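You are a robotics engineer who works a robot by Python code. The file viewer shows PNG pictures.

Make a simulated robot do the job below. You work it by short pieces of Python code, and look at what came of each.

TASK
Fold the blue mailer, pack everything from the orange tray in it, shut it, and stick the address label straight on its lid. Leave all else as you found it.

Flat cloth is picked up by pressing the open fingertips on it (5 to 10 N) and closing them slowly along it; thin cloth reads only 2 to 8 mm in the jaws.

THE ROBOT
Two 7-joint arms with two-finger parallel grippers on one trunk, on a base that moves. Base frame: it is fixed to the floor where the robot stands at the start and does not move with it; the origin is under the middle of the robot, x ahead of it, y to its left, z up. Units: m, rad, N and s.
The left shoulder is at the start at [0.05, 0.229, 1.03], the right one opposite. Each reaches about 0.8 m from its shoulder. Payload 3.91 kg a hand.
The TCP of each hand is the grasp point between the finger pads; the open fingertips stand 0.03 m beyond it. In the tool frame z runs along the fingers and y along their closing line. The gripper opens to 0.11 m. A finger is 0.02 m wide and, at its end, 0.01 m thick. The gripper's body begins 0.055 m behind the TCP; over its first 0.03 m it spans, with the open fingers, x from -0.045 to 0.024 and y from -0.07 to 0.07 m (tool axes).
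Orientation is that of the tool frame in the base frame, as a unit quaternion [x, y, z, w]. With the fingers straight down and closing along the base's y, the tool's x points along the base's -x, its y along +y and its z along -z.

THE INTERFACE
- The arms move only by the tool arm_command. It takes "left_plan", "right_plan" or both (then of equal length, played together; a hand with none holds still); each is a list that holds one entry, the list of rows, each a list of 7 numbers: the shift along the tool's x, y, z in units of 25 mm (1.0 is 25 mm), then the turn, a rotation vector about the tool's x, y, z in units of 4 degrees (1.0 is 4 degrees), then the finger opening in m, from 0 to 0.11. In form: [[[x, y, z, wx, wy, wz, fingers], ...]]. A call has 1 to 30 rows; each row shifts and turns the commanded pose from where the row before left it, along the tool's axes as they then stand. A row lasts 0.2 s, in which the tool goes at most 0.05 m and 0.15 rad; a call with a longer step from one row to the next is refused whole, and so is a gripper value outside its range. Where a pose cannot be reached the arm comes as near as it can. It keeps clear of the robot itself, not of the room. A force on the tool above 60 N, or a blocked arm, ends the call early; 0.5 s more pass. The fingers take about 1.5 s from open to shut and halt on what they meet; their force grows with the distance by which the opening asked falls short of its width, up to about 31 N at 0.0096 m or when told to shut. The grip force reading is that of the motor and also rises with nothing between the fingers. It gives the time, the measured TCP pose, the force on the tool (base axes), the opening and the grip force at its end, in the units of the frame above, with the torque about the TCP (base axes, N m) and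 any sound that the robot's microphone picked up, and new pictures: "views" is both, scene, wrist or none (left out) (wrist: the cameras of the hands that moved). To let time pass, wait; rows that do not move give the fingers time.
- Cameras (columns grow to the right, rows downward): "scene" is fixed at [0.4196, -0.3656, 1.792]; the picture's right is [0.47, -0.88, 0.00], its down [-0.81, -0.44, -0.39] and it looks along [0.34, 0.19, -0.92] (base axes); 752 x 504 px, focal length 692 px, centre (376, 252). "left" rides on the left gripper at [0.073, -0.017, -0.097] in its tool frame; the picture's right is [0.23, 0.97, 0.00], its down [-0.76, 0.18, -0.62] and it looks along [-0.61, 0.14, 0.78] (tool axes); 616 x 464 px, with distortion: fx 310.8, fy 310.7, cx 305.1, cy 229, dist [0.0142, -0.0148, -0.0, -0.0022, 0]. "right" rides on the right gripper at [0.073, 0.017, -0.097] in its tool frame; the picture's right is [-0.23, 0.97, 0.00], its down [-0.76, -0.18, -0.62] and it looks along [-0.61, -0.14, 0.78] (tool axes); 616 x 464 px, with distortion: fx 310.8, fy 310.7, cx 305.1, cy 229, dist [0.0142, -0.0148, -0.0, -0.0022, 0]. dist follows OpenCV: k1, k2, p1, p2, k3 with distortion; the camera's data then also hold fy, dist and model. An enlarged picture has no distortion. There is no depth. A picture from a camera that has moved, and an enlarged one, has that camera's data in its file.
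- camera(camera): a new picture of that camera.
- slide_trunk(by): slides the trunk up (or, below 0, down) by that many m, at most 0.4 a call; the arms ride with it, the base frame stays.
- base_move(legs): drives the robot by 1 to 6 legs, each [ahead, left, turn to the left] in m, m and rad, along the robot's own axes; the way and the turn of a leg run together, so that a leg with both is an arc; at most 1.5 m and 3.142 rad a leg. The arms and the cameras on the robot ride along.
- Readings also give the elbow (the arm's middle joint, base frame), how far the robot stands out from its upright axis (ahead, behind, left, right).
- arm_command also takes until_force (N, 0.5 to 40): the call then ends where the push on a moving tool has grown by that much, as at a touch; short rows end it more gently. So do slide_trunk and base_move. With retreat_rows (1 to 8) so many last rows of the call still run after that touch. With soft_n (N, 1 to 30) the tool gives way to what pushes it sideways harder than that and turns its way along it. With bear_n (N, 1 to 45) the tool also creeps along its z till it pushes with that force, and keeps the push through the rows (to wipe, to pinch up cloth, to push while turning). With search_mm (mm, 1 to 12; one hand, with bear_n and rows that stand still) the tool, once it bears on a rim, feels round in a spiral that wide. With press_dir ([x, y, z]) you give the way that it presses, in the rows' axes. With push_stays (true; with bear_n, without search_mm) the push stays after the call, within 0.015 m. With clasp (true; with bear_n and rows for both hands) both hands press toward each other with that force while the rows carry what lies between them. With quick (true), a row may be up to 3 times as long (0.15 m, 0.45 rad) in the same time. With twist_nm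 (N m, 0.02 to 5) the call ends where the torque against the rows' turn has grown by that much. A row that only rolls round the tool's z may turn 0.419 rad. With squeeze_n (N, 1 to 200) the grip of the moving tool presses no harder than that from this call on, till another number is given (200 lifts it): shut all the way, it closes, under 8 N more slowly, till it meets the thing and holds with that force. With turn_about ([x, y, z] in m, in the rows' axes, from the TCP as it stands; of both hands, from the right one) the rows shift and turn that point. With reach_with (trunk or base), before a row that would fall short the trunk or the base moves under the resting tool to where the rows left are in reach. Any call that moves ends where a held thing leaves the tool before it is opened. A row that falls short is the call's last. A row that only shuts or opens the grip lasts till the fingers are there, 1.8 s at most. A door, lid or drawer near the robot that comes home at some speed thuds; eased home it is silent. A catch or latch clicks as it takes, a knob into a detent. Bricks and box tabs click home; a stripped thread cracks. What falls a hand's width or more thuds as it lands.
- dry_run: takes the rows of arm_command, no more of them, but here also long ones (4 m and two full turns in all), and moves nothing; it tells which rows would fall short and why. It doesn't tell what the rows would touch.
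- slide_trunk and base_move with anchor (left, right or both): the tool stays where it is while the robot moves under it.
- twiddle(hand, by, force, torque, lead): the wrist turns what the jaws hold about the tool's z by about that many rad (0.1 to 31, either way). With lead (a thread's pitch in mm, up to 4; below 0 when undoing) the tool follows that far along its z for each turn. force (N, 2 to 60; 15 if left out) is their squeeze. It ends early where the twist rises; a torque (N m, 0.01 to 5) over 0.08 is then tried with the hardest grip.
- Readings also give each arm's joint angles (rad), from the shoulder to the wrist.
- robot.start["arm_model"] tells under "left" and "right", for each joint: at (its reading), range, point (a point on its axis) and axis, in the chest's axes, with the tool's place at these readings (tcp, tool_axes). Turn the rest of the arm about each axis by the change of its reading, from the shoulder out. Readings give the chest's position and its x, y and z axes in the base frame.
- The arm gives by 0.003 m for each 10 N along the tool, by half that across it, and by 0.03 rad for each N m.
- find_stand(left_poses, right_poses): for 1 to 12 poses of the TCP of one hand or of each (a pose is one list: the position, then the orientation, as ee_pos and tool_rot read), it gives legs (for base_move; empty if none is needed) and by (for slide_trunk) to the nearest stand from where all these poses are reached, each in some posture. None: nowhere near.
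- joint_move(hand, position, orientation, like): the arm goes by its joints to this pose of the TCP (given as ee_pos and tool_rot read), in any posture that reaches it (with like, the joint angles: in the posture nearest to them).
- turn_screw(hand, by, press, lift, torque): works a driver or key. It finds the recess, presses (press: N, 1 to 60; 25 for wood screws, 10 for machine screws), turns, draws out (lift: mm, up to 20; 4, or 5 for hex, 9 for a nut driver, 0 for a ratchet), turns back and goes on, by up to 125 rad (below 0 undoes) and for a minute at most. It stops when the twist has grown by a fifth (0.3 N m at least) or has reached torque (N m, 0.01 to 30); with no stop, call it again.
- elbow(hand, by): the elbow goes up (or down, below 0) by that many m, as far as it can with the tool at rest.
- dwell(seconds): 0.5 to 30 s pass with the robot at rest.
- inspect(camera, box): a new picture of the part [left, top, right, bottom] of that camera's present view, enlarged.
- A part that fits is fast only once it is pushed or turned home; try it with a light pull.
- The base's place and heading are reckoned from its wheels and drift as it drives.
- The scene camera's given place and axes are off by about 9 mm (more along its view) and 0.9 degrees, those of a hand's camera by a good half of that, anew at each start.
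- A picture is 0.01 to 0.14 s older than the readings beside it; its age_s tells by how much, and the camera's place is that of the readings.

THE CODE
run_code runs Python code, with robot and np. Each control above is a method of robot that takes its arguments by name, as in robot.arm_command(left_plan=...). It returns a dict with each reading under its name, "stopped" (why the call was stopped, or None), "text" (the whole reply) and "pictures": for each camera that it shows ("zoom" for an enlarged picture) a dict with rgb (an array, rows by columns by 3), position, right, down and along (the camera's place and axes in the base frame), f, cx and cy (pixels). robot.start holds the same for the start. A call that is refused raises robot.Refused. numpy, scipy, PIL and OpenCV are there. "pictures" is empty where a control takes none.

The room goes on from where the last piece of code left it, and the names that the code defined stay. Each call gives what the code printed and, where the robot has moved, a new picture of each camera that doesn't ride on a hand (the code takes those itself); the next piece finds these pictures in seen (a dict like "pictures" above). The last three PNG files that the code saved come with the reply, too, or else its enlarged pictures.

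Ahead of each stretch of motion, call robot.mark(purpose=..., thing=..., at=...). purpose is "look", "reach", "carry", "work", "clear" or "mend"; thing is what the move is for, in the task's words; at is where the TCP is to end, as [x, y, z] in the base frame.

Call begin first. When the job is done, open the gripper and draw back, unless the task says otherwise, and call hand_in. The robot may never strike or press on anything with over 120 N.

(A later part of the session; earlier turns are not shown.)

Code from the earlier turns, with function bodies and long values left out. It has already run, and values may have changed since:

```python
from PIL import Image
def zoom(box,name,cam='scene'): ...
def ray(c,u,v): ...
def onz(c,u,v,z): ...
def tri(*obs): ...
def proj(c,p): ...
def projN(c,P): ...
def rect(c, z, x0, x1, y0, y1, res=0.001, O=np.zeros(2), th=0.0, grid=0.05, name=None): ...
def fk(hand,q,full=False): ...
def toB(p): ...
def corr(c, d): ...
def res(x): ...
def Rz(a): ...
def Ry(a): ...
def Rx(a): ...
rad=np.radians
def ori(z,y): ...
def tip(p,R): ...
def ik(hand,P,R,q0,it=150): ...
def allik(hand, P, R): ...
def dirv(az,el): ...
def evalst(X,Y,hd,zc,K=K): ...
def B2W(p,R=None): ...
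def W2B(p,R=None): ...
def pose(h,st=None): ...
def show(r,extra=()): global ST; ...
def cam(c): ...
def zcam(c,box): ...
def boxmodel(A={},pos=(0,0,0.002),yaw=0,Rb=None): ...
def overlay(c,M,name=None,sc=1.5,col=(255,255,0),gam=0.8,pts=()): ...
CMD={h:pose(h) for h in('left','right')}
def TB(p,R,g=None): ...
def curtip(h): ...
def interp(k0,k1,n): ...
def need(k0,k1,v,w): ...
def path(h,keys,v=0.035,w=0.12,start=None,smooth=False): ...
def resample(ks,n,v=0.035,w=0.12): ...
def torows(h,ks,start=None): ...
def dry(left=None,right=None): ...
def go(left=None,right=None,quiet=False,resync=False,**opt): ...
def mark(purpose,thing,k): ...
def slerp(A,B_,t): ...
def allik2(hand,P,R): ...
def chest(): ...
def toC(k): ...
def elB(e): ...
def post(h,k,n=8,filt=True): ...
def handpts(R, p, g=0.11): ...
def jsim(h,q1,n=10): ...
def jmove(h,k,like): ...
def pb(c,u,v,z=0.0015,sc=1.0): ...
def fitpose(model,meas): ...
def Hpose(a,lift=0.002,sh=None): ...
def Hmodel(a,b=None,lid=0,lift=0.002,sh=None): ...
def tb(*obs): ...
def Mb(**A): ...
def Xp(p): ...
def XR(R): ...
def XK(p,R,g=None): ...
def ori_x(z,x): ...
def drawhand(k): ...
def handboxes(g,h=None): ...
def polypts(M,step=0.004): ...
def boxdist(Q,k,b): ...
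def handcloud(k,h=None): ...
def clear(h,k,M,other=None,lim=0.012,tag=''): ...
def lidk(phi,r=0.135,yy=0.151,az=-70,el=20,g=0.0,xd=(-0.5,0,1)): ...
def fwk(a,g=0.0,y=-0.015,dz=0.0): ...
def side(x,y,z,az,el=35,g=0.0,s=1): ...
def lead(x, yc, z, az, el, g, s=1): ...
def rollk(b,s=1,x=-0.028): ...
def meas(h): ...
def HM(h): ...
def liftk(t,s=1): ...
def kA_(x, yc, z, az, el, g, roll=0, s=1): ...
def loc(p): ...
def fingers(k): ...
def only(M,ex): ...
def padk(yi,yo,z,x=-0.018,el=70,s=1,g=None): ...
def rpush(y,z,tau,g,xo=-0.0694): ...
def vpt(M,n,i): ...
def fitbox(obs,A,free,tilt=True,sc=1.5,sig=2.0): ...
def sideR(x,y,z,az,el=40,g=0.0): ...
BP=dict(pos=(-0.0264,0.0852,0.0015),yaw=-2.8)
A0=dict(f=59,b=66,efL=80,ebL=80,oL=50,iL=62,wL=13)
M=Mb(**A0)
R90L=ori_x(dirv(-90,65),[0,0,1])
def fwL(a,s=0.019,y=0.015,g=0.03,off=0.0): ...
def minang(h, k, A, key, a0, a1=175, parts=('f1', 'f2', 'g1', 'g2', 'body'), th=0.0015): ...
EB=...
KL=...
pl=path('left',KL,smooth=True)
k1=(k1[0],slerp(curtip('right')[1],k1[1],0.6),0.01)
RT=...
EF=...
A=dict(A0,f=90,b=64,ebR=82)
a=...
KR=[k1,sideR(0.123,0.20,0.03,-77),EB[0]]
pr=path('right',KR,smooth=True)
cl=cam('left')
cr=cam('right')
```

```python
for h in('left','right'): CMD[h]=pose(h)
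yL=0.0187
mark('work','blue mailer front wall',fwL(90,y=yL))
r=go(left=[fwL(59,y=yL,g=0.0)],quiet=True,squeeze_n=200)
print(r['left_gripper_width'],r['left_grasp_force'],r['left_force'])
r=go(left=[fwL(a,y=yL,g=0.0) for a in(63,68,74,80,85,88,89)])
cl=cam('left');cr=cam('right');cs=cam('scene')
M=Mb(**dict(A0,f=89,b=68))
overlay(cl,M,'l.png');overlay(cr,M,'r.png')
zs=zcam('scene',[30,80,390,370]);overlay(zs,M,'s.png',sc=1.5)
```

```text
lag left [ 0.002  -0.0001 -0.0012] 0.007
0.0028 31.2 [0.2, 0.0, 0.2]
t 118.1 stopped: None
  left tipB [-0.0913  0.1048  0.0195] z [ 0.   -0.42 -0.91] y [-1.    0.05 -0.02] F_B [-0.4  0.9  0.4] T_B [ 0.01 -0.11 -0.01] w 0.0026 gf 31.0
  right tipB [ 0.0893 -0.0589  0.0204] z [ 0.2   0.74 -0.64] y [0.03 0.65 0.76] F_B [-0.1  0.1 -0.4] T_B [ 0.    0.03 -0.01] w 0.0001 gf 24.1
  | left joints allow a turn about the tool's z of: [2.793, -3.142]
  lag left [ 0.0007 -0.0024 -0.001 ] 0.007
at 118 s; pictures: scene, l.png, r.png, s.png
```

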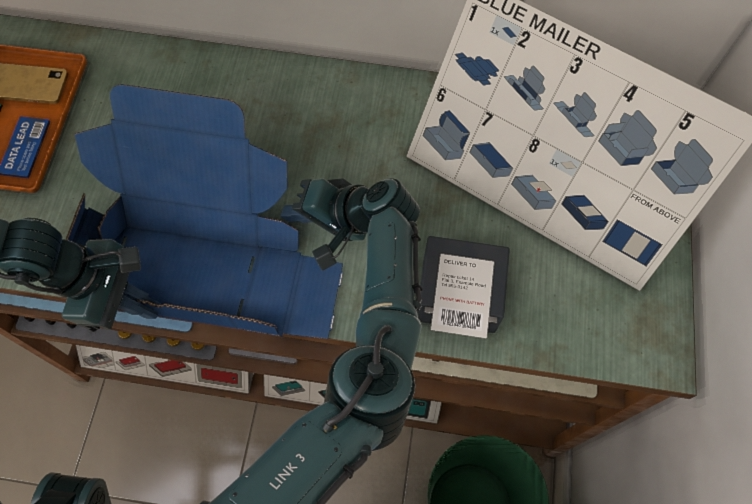

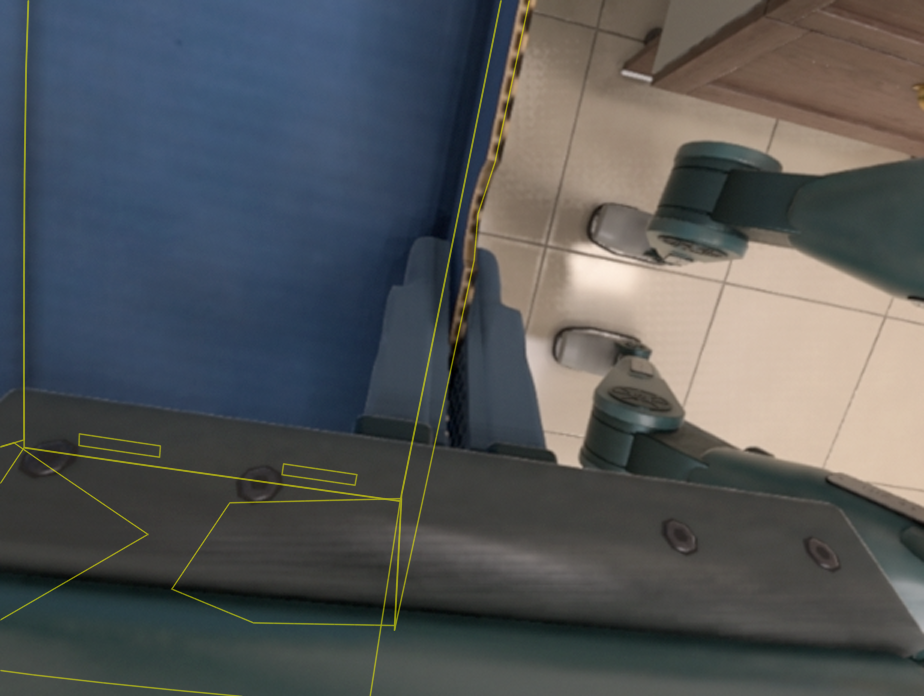

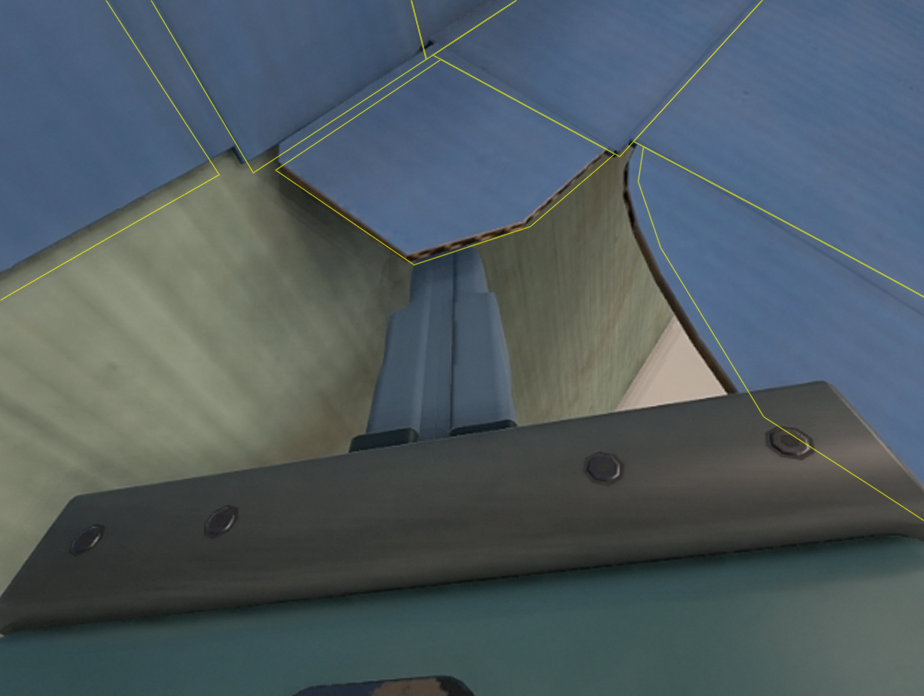

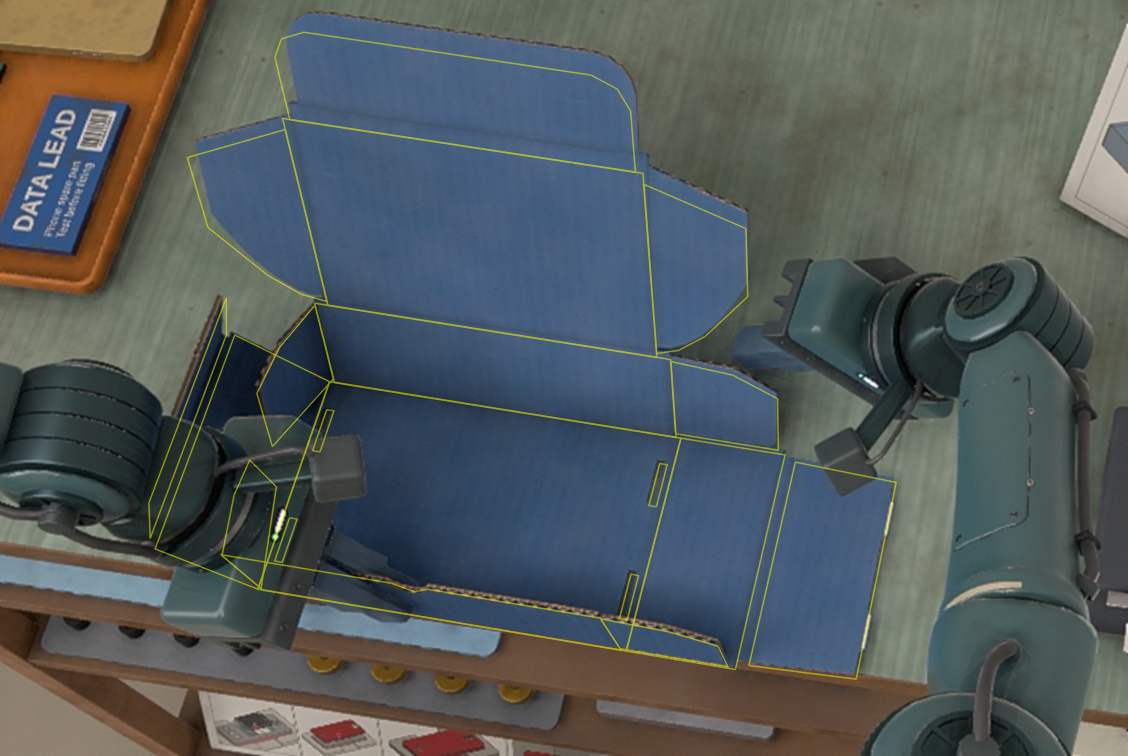

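```python
mark('work','blue mailer right back ear',EB[-1])
p=path('right',EB[1:],v=0.012,smooth=True)
r=go(right=p)
cr=cam('right');cl=cam('left')
M=Mb(**dict(A0,f=89,b=62,ebR=160))
overlay(cr,M,'r.png');overlay(cl,M,'l.png')
zs=zcam('scene',[30,80,390,370]);overlay(zs,M,'s.png',sc=1.5)
```

```text
t 121.8 stopped: None
  left tipB [-0.0907  0.1048  0.0199] z [ 0.   -0.42 -0.91] y [-1.    0.05 -0.03] F_B [1.1 0.6 1. ] T_B [ 0.09 -0.14  0.15] w 0.0026 gf 31.3
  right tipB [0.0276 0.0146 0.0275] z [ 0.21  0.74 -0.65] y [0.03 0.65 0.76] F_B [-0.7  0.4  0.6] T_B [0.   0.01 0.07] w 0.0001 gf 24.5
  | right joints allow a turn about the tool's z of: [3.142, -3.142]
  lag right [-0.0007 -0.0018 -0.0014] 0.005
at 122 s; pictures: scene, r.png, l.png, s.png
```

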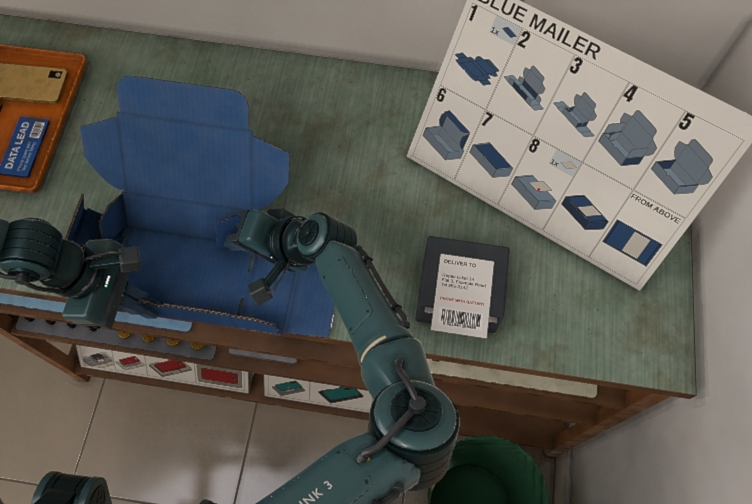

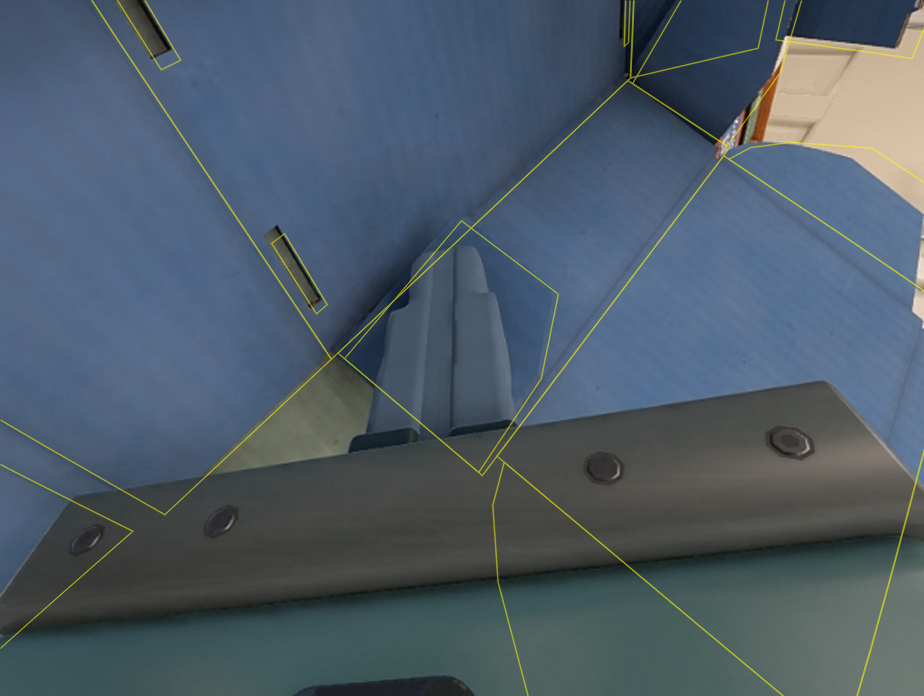

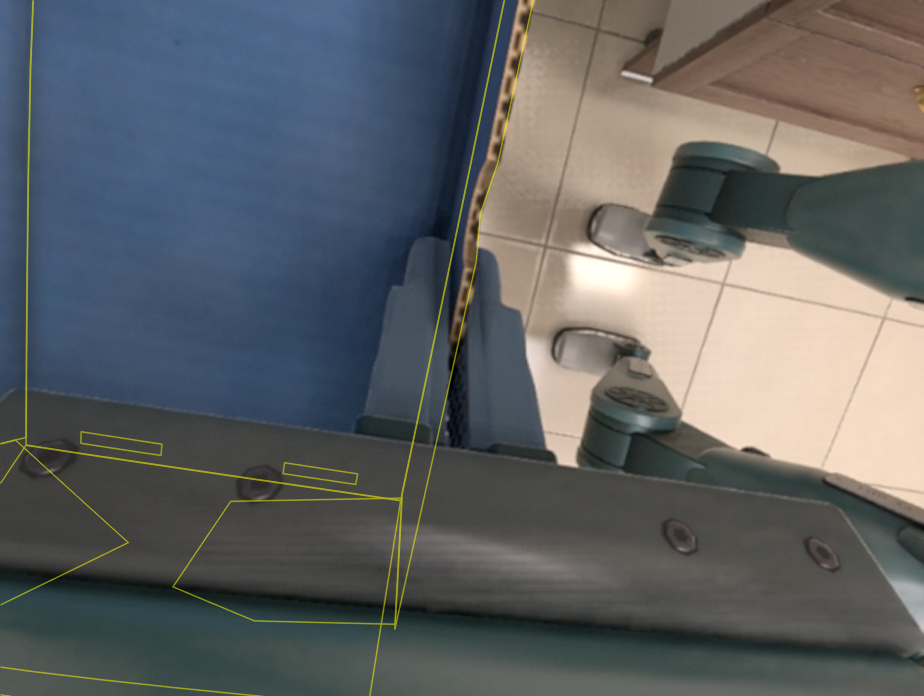

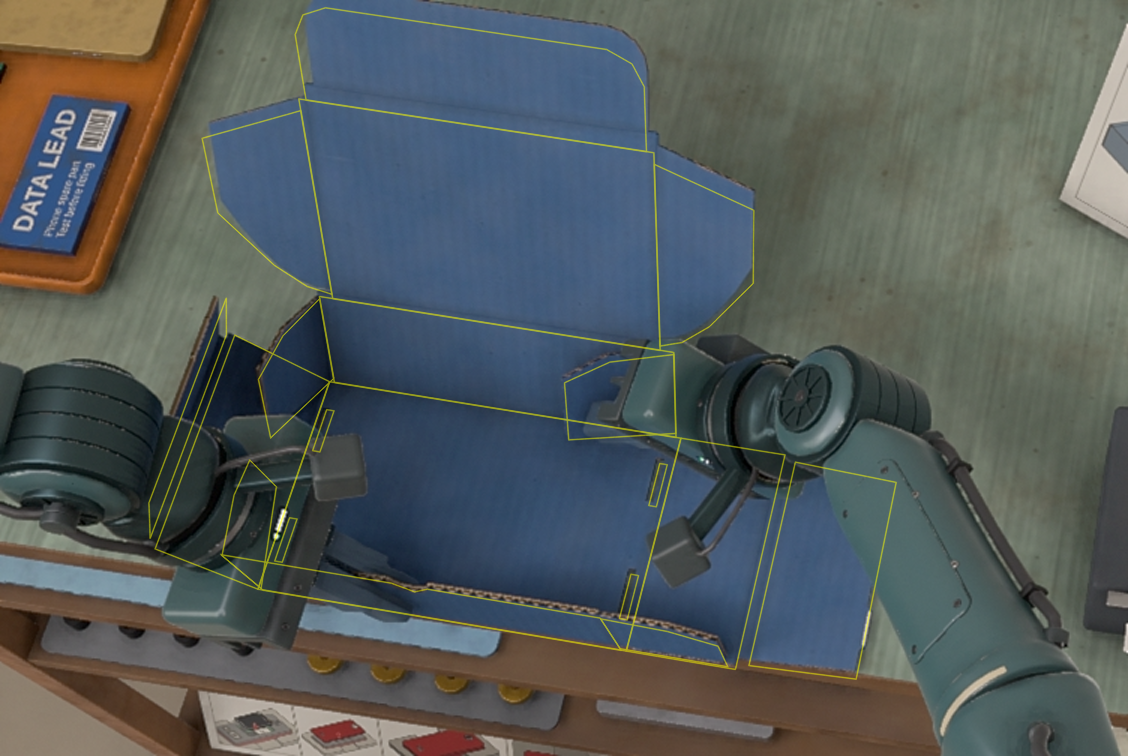

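```python
mark('reach','blue mailer right front ear',RT[-1])
r=go(right=path('right',RT,v=0.03,smooth=True),quiet=True)
cr0=cam('right');cs0=cam('scene')
mark('work','blue mailer right front ear',EF[-1])
r=go(right=path('right',EF,v=0.012,smooth=True))
cr=cam('right');cl=cam('left')
M=Mb(**dict(A0,f=89,b=60,ebR=80,efR=160))
overlay(cr,M,'r.png')
zs=zcam('scene',[30,80,390,370]);overlay(zs,M,'s.png',sc=1.5)
```

```text
lag right [-0.0007 -0.002  -0.0013] 0.005
t 127.3 stopped: None
  left tipB [-0.0908  0.1054  0.0206] z [ 0.   -0.42 -0.91] y [-1.    0.05 -0.03] F_B [-0.4  1.2  0.1] T_B [ 0.04 -0.1   0.01] w 0.0026 gf 30.6
  right tipB [-0.075   0.0192  0.0244] z [-0.07  0.76 -0.65] y [0.03 0.65 0.76] F_B [-0.1 -0.6  0.5] T_B [ 0.    0.   -0.02] w 0.0001 gf 24.3
  | right joints allow a turn about the tool's z of: [3.142, -3.142]
  lag right [-0.0025 -0.0021 -0.0005] 0.005
at 127 s; pictures: scene, r.png, s.png
```

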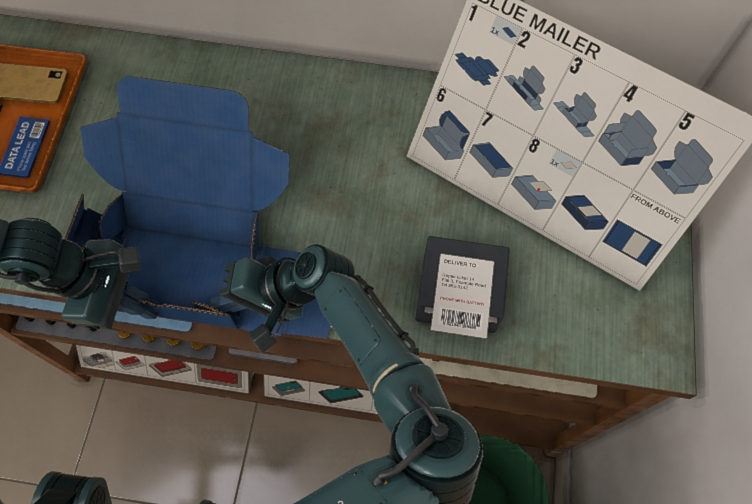

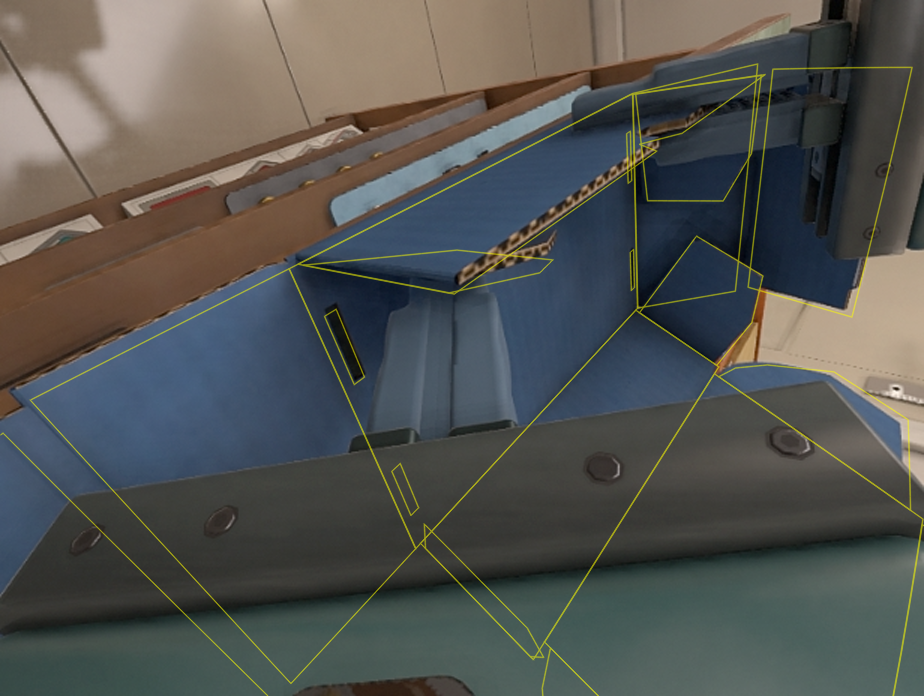

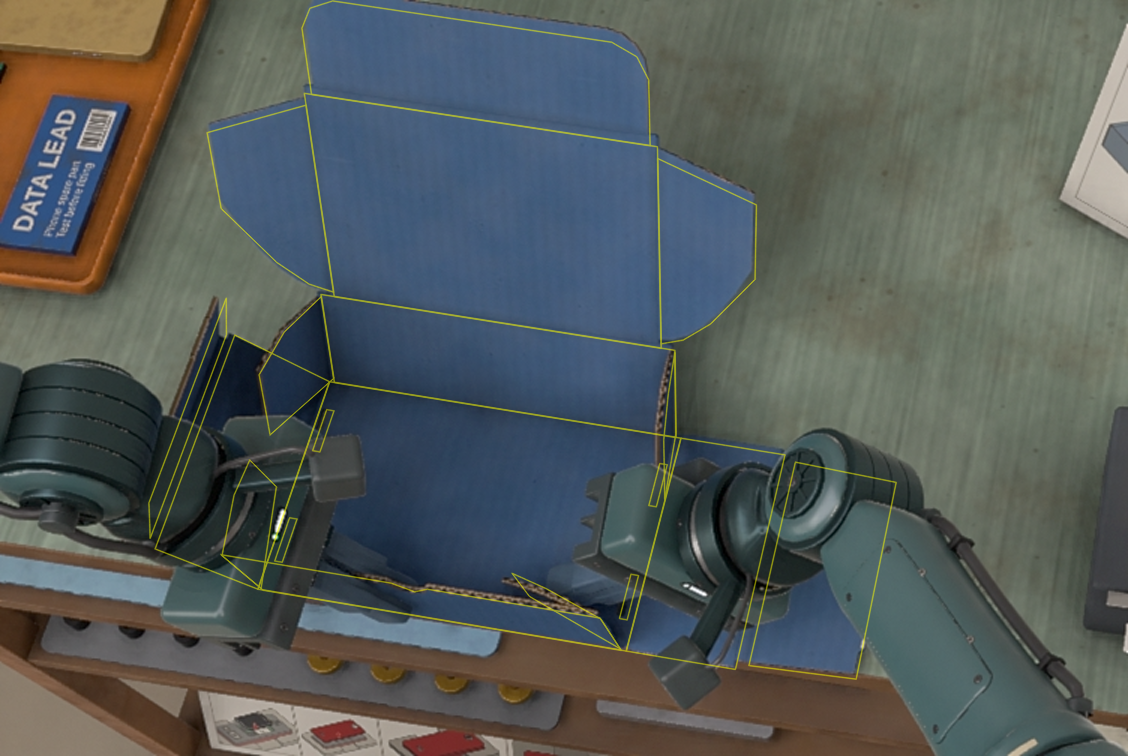

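```python
def earpt(th,u,v,ea=81,s=1):
    return np.array([s*(0.0665+u*np.cos(rad(th))-v*np.sin(rad(ea))*np.sin(rad(th))),-(0.105+v*np.cos(rad(ea))),0.0015+u*np.sin(rad(th))+v*np.sin(rad(ea))*np.cos(rad(th))])
TI=5;GP=0.014
RP=ori_x(dirv(0,90-TI),[0,-1,0])
def pressk(th,dz=0.0,v=0.0495,dx=0.0):
    c=earpt(th,0.045+0.5*(0.062-v),v);o=RP[:,1]*np.sign(RP[0,1])
    return XK(c-o*(GP/2+0.010)+[dx,0,dz],RP,GP)
def cham(x,th,s):
    a,b=earpt(th,0.045,0.062,s=s),earpt(th,0.058,0.036,s=s);return a[2]+(b[2]-a[2])*(x-a[0])/(b[0]-a[0])
k=pressk(89);o=RP[:,1]*np.sign(RP[0,1]);fe=loc(k[0])-o*(GP/2+0.01)
print('centre',loc(k[0]),'front edge',fe,'front chamfer z',cham(fe[0],89,-1))
R0=Rz(rad(-BP['yaw']))@curtip('right')[1]
CMD['right']=pose('right')
KR=[sideR(-0.025,0.082,0.026,-96),sideR(-0.017,0.112,0.032,-94),XK([-0.012,-0.14,0.055],slerp(R0,RP,0.15),0.004),XK([0.005,-0.135,0.095],slerp(R0,RP,0.6),GP),pressk(60,0.022),pressk(60,0.008)]
pr=path('right',KR,smooth=True,v=0.03,w=0.13)
M=Mb(**dict(A0,f=89,b=60,ebR=81,efR=81))
for k in pr: clear('right',k,M,meas('left'),0.012,'%s'%loc(k[0]).round(3))
for th in(60,70,80,89): clear('right',pressk(th),Mb(**dict(A0,f=89,b=th,ebR=81,efR=81)),meas('left'),0.015,'th %d'%th)
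dry(right=pr+[pressk(t) for t in(60,70,80,89)])
```

```text
centre [ 0.0016 -0.1127  0.0521] front edge [-0.0154 -0.1127  0.0506] front chamfer z 0.05206832069267215
[-0.024 -0.088  0.027] bench 20 | f1-efR 5, f2-efR -0, g1-efR -7, g2-efR -5
[-0.017 -0.114  0.035] bench 28 | f1-efR -4, f2-efR -0, g1-efR 11
[-0.014 -0.129  0.046] bench 39 | f1-efR 7
[-0.011 -0.135  0.054] bench 47 | 
[-0.009 -0.137  0.062] bench 54 | 
[-0.006 -0.138  0.068] bench 60 | 
[-0.004 -0.138  0.075] bench 67 | 
[-0.001 -0.137  0.081] bench 74 | 
[ 0.002 -0.135  0.086] bench 79 | 
[ 0.006 -0.133  0.089] bench 84 | 
[ 0.01  -0.131  0.092] bench 87 | 
[ 0.014 -0.127  0.093] bench 90 | 
[ 0.019 -0.124  0.093] bench 91 | 
[ 0.024 -0.12   0.092] bench 92 | 
[ 0.029 -0.116  0.09 ] bench 90 | 
[ 0.033 -0.113  0.077] bench 76 | f1-ebR 11, f2-ebR 7
th 60 bench 68 | f1-ebR 7, f2-ebR -1
th 70 bench 64 | f1-ebR 9, f2-ebR 0
th 80 bench 58 | f1-efR 9, f1-ebR 11, f2-ebR 0
th 89 bench 52 | f1-efR -0, f1-ebR 12, f2-ebR 1, g1-efR 15, body-lid 5, body-t 10, body-wR 5
dry: every row is in reach
at 127 s; pictures: scene
```

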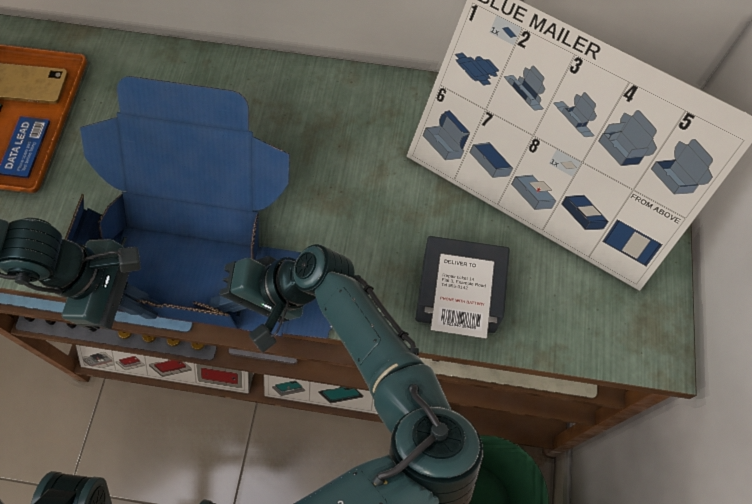

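```python
mark('reach','blue mailer right ears',KR[-1])
r=go(right=pr)
cr=cam('right');cl=cam('left')
M=Mb(**dict(A0,f=89,b=59,ebR=81,efR=81))
overlay(cr,M,'r.png')
zs=zcam('scene',[30,60,390,350]);overlay(zs,M,'s.png',sc=1.5)
```

```text
t 130.9 stopped: None
  left tipB [-0.0906  0.1052  0.0204] z [ 0.   -0.42 -0.91] y [-1.    0.05 -0.03] F_B [0.2 0.7 0.8] T_B [ 0.04 -0.1   0.03] w 0.0026 gf 30.7
  right tipB [ 0.0022 -0.028   0.0762] z [ 0.09 -0.   -1.  ] y [-1.    0.04 -0.09] F_B [-0.4  0.8 -0.8] T_B [-0.02  0.02 -0.01] w 0.0134 gf 0.1
  | right joints allow a turn about the tool's z of: [3.665, -2.269]
at 131 s; pictures: scene, r.png, s.png
```

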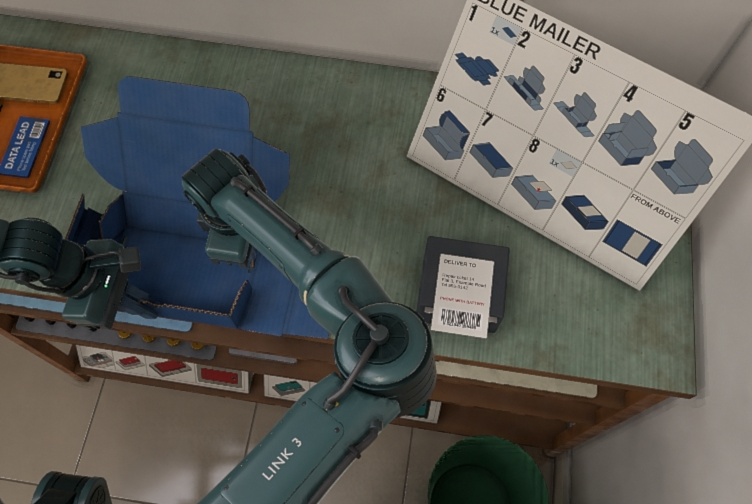

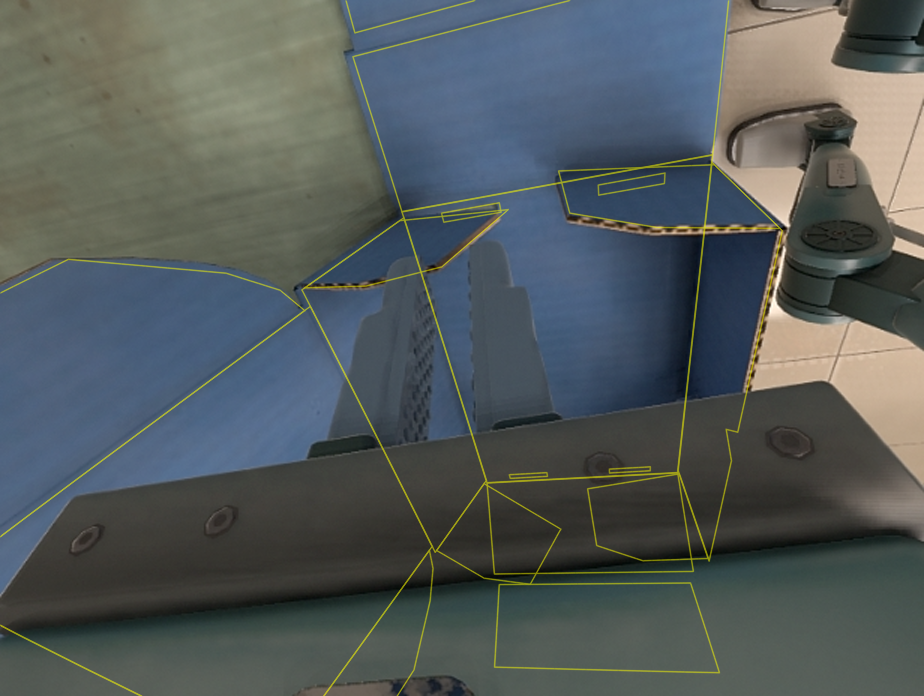

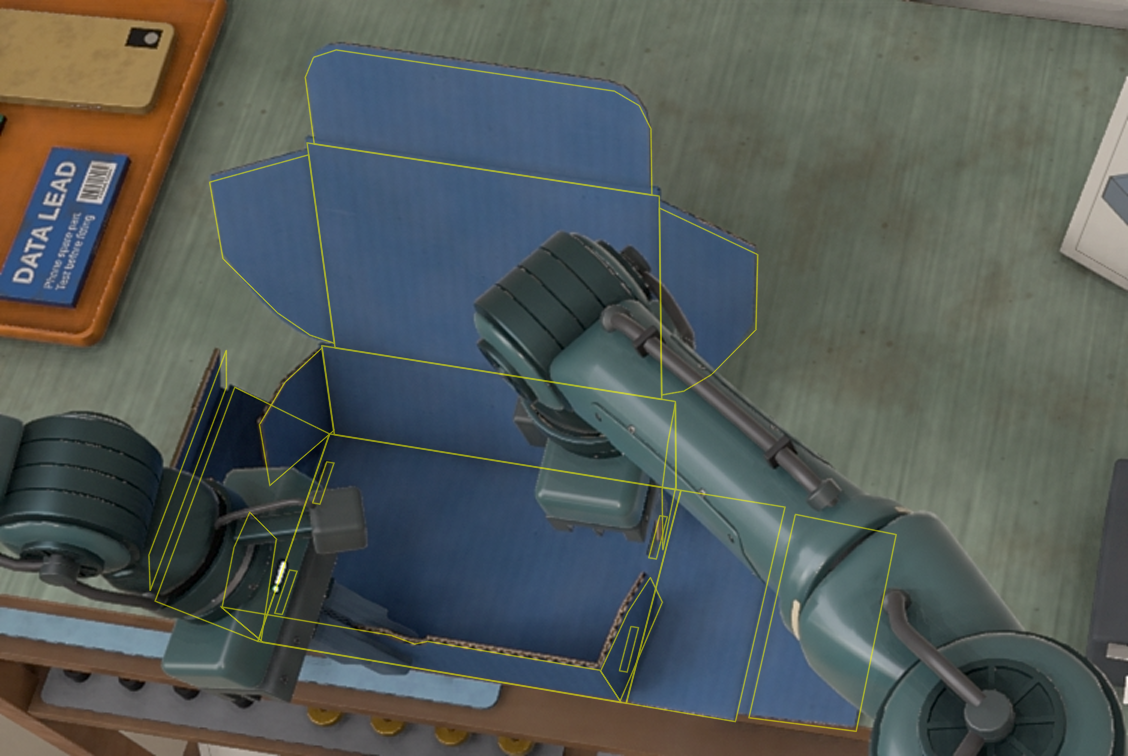

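```python
ks=[pressk(60,0.002)]+[pressk(t,dz=-0.001*(t-60)/28,dx=0.0015*(t-60)/28) for t in(62,66,70,74,78,82,85,87,88)]
mark('work','blue mailer right ears',ks[-1])
r=go(right=ks)
print(loc(meas('right')[0]),loc(ks[-1][0]))
cr=cam('right');cl=cam('left')
M=Mb(**dict(A0,f=89,b=88,ebR=82,efR=82))
overlay(cr,M,'r.png');overlay(cl,M,'l.png')
zs=zcam('scene',[30,60,390,350]);overlay(zs,M,'s.png',sc=1.5)
```

```text
t 133.1 stopped: None
  left tipB [-0.0909  0.1053  0.0195] z [ 0.   -0.42 -0.91] y [-1.    0.05 -0.03] F_B [ 0.7 -1.1 -1. ] T_B [-0.02 -0.2   0.05] w 0.0026 gf 30.8
  right tipB [-0.0266 -0.0271  0.054 ] z [ 0.09 -0.   -1.  ] y [-1.    0.04 -0.09] F_B [-2.  -1.7  5.1] T_B [-0.01 -0.06 -0.05] w 0.0129 gf 0.1
  | right joints allow a turn about the tool's z of: [3.491, -2.443]
  lag right [0.0013 0.0004 0.002 ] 0.005
[ 0.0053 -0.1122  0.054 ] [ 0.004  -0.1127  0.0519]
at 133 s; pictures: scene, r.png, l.png, s.png
```

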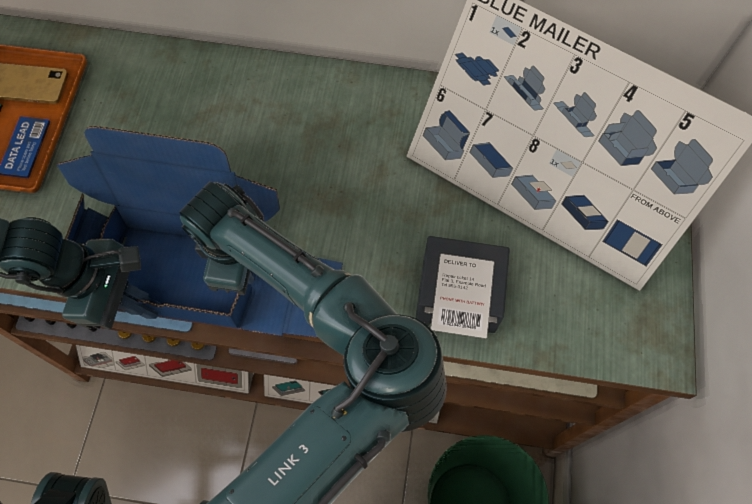

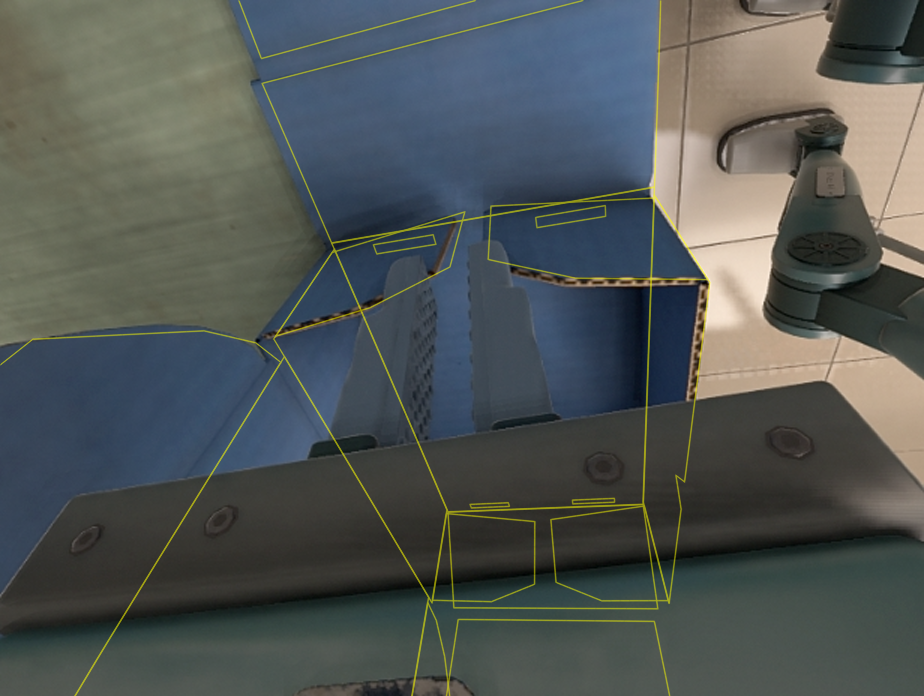

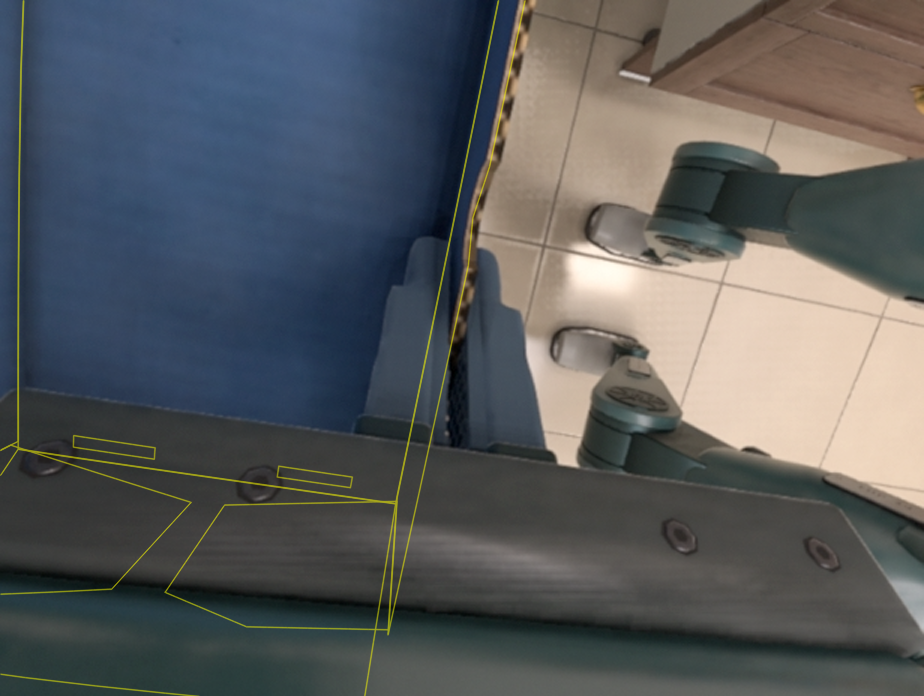

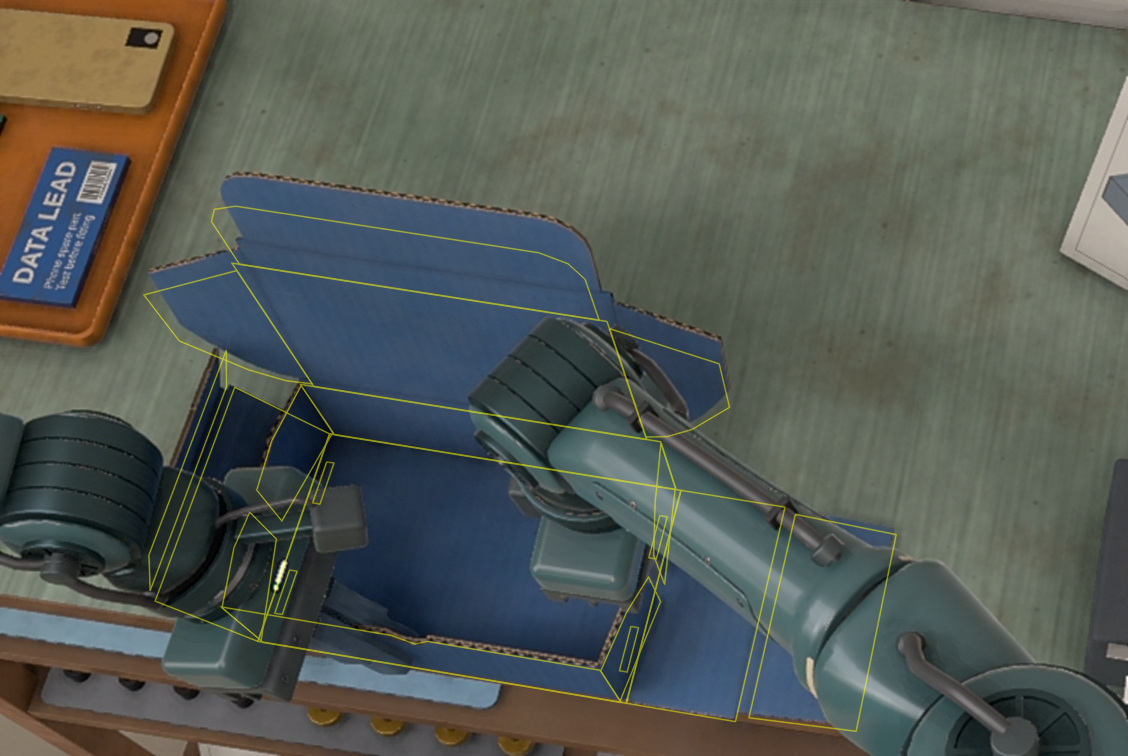

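```python
def shift(h,d,g=None):
    k=curtip(h);return (k[0]+Rz(rad(BP['yaw']))@np.array(d,float),k[1],k[2] if g is None else g)
k=shift('right',[-0.0022,0,-0.0038])
mark('work','blue mailer right ears',k)
r=go(right=path('right',[k],v=0.002))
print(loc(meas('right')[0]))
k=shift('left',[0,0,0],0.03)
mark('clear','blue mailer front wall',k)
r=go(left=[k])
print(loc(meas('right')[0]))
cr=cam('right');cl=cam('left')
M=Mb(**dict(A0,f=88,b=88,ebR=82,efR=82))
overlay(cr,M,'r.png');overlay(cl,M,'l.png')
zs=zcam('scene',[30,60,390,350]);overlay(zs,M,'s.png',sc=1.5)
```

```text
t 133.9 stopped: None
  left tipB [-0.0902  0.1056  0.0192] z [ 0.   -0.42 -0.91] y [-1.    0.05 -0.03] F_B [ 1.5  0.1 -2.4] T_B [ 0.12 -0.17  0.12] w 0.0026 gf 31.0
  right tipB [-0.0278 -0.0267  0.0517] z [ 0.09 -0.   -1.  ] y [-0.99  0.05 -0.09] F_B [ 1.8 -1.7  8.7] T_B [-0.04 -0.1  -0.03] w 0.012 gf 0.1
  | right joints allow a turn about the tool's z of: [3.491, -2.443]
  lag right [0.0021 0.0007 0.0035] 0.008
[ 0.0041 -0.1118  0.0517]
t 135.0 stopped: None
  left tipB [-0.0902  0.1053  0.0209] z [ 0.   -0.42 -0.91] y [-1.    0.05 -0.03] F_B [-0.4  0.4  0.3] T_B [-0.01  0.01 -0.02] w 0.0293 gf 0.1
  right tipB [-0.028  -0.0265  0.0519] z [ 0.09 -0.   -1.  ] y [-0.99  0.05 -0.09] F_B [ 0.5 -0.3  8.7] T_B [-0.   -0.03  0.02] w 0.0125 gf 0.1
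  | left joints allow a turn about the tool's z of: [2.793, -3.142]
  lag left [ 0.0018 -0.0019  0.0005] 0.009
[ 0.0038 -0.1117  0.0519]
at 135 s; pictures: scene, r.png, l.png, s.png
```

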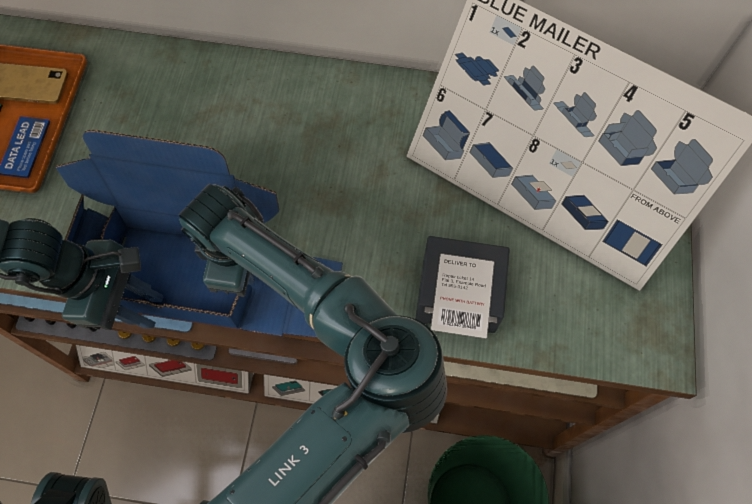

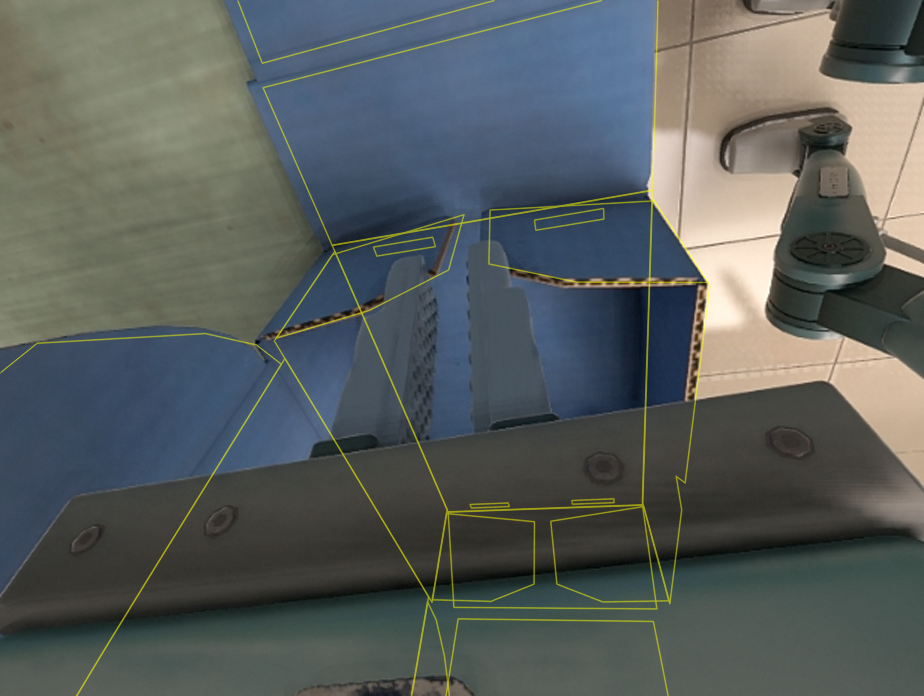

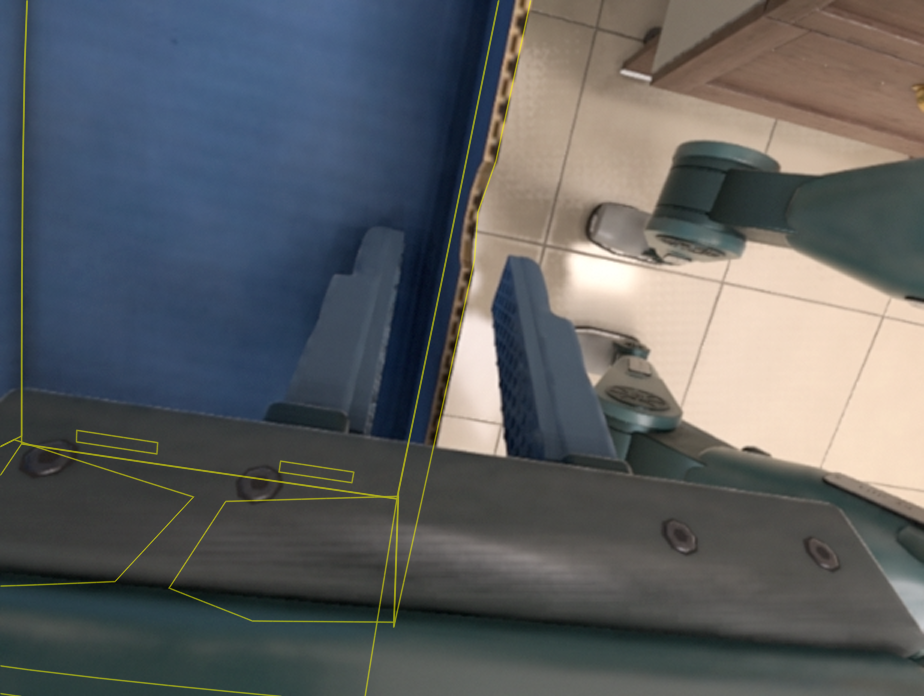

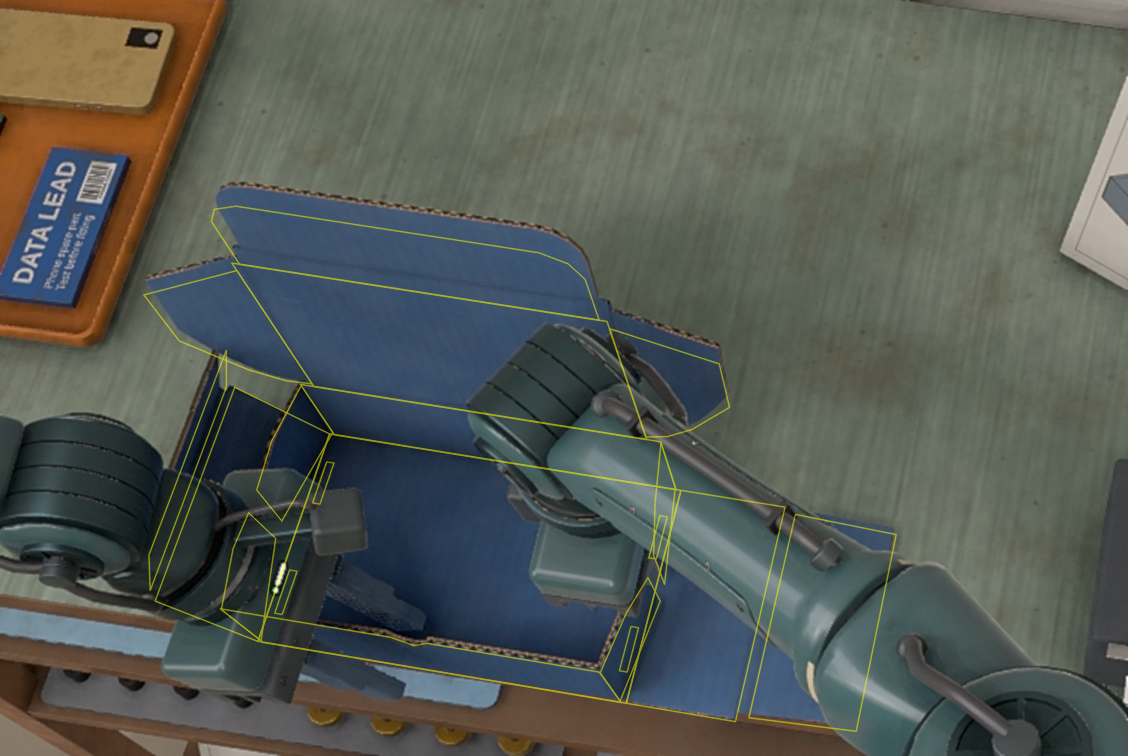

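```python
zr=zcam('right',[150,30,490,290]);Image.fromarray(np.clip(255*(zr['rgb']/255.)**0.7,0,255).astype(np.uint8)).resize((zr['rgb'].shape[1]*3//2,zr['rgb'].shape[0]*3//2),Image.BICUBIC).save('a.png')
zs2=zcam('scene',[50,170,170,320]);overlay(zs2,M,'b.png',sc=1.5,gam=0.6)
print(zr['rgb'].shape)
```

```text
(462, 616, 3)
at 135 s; pictures: a.png, b.png
```

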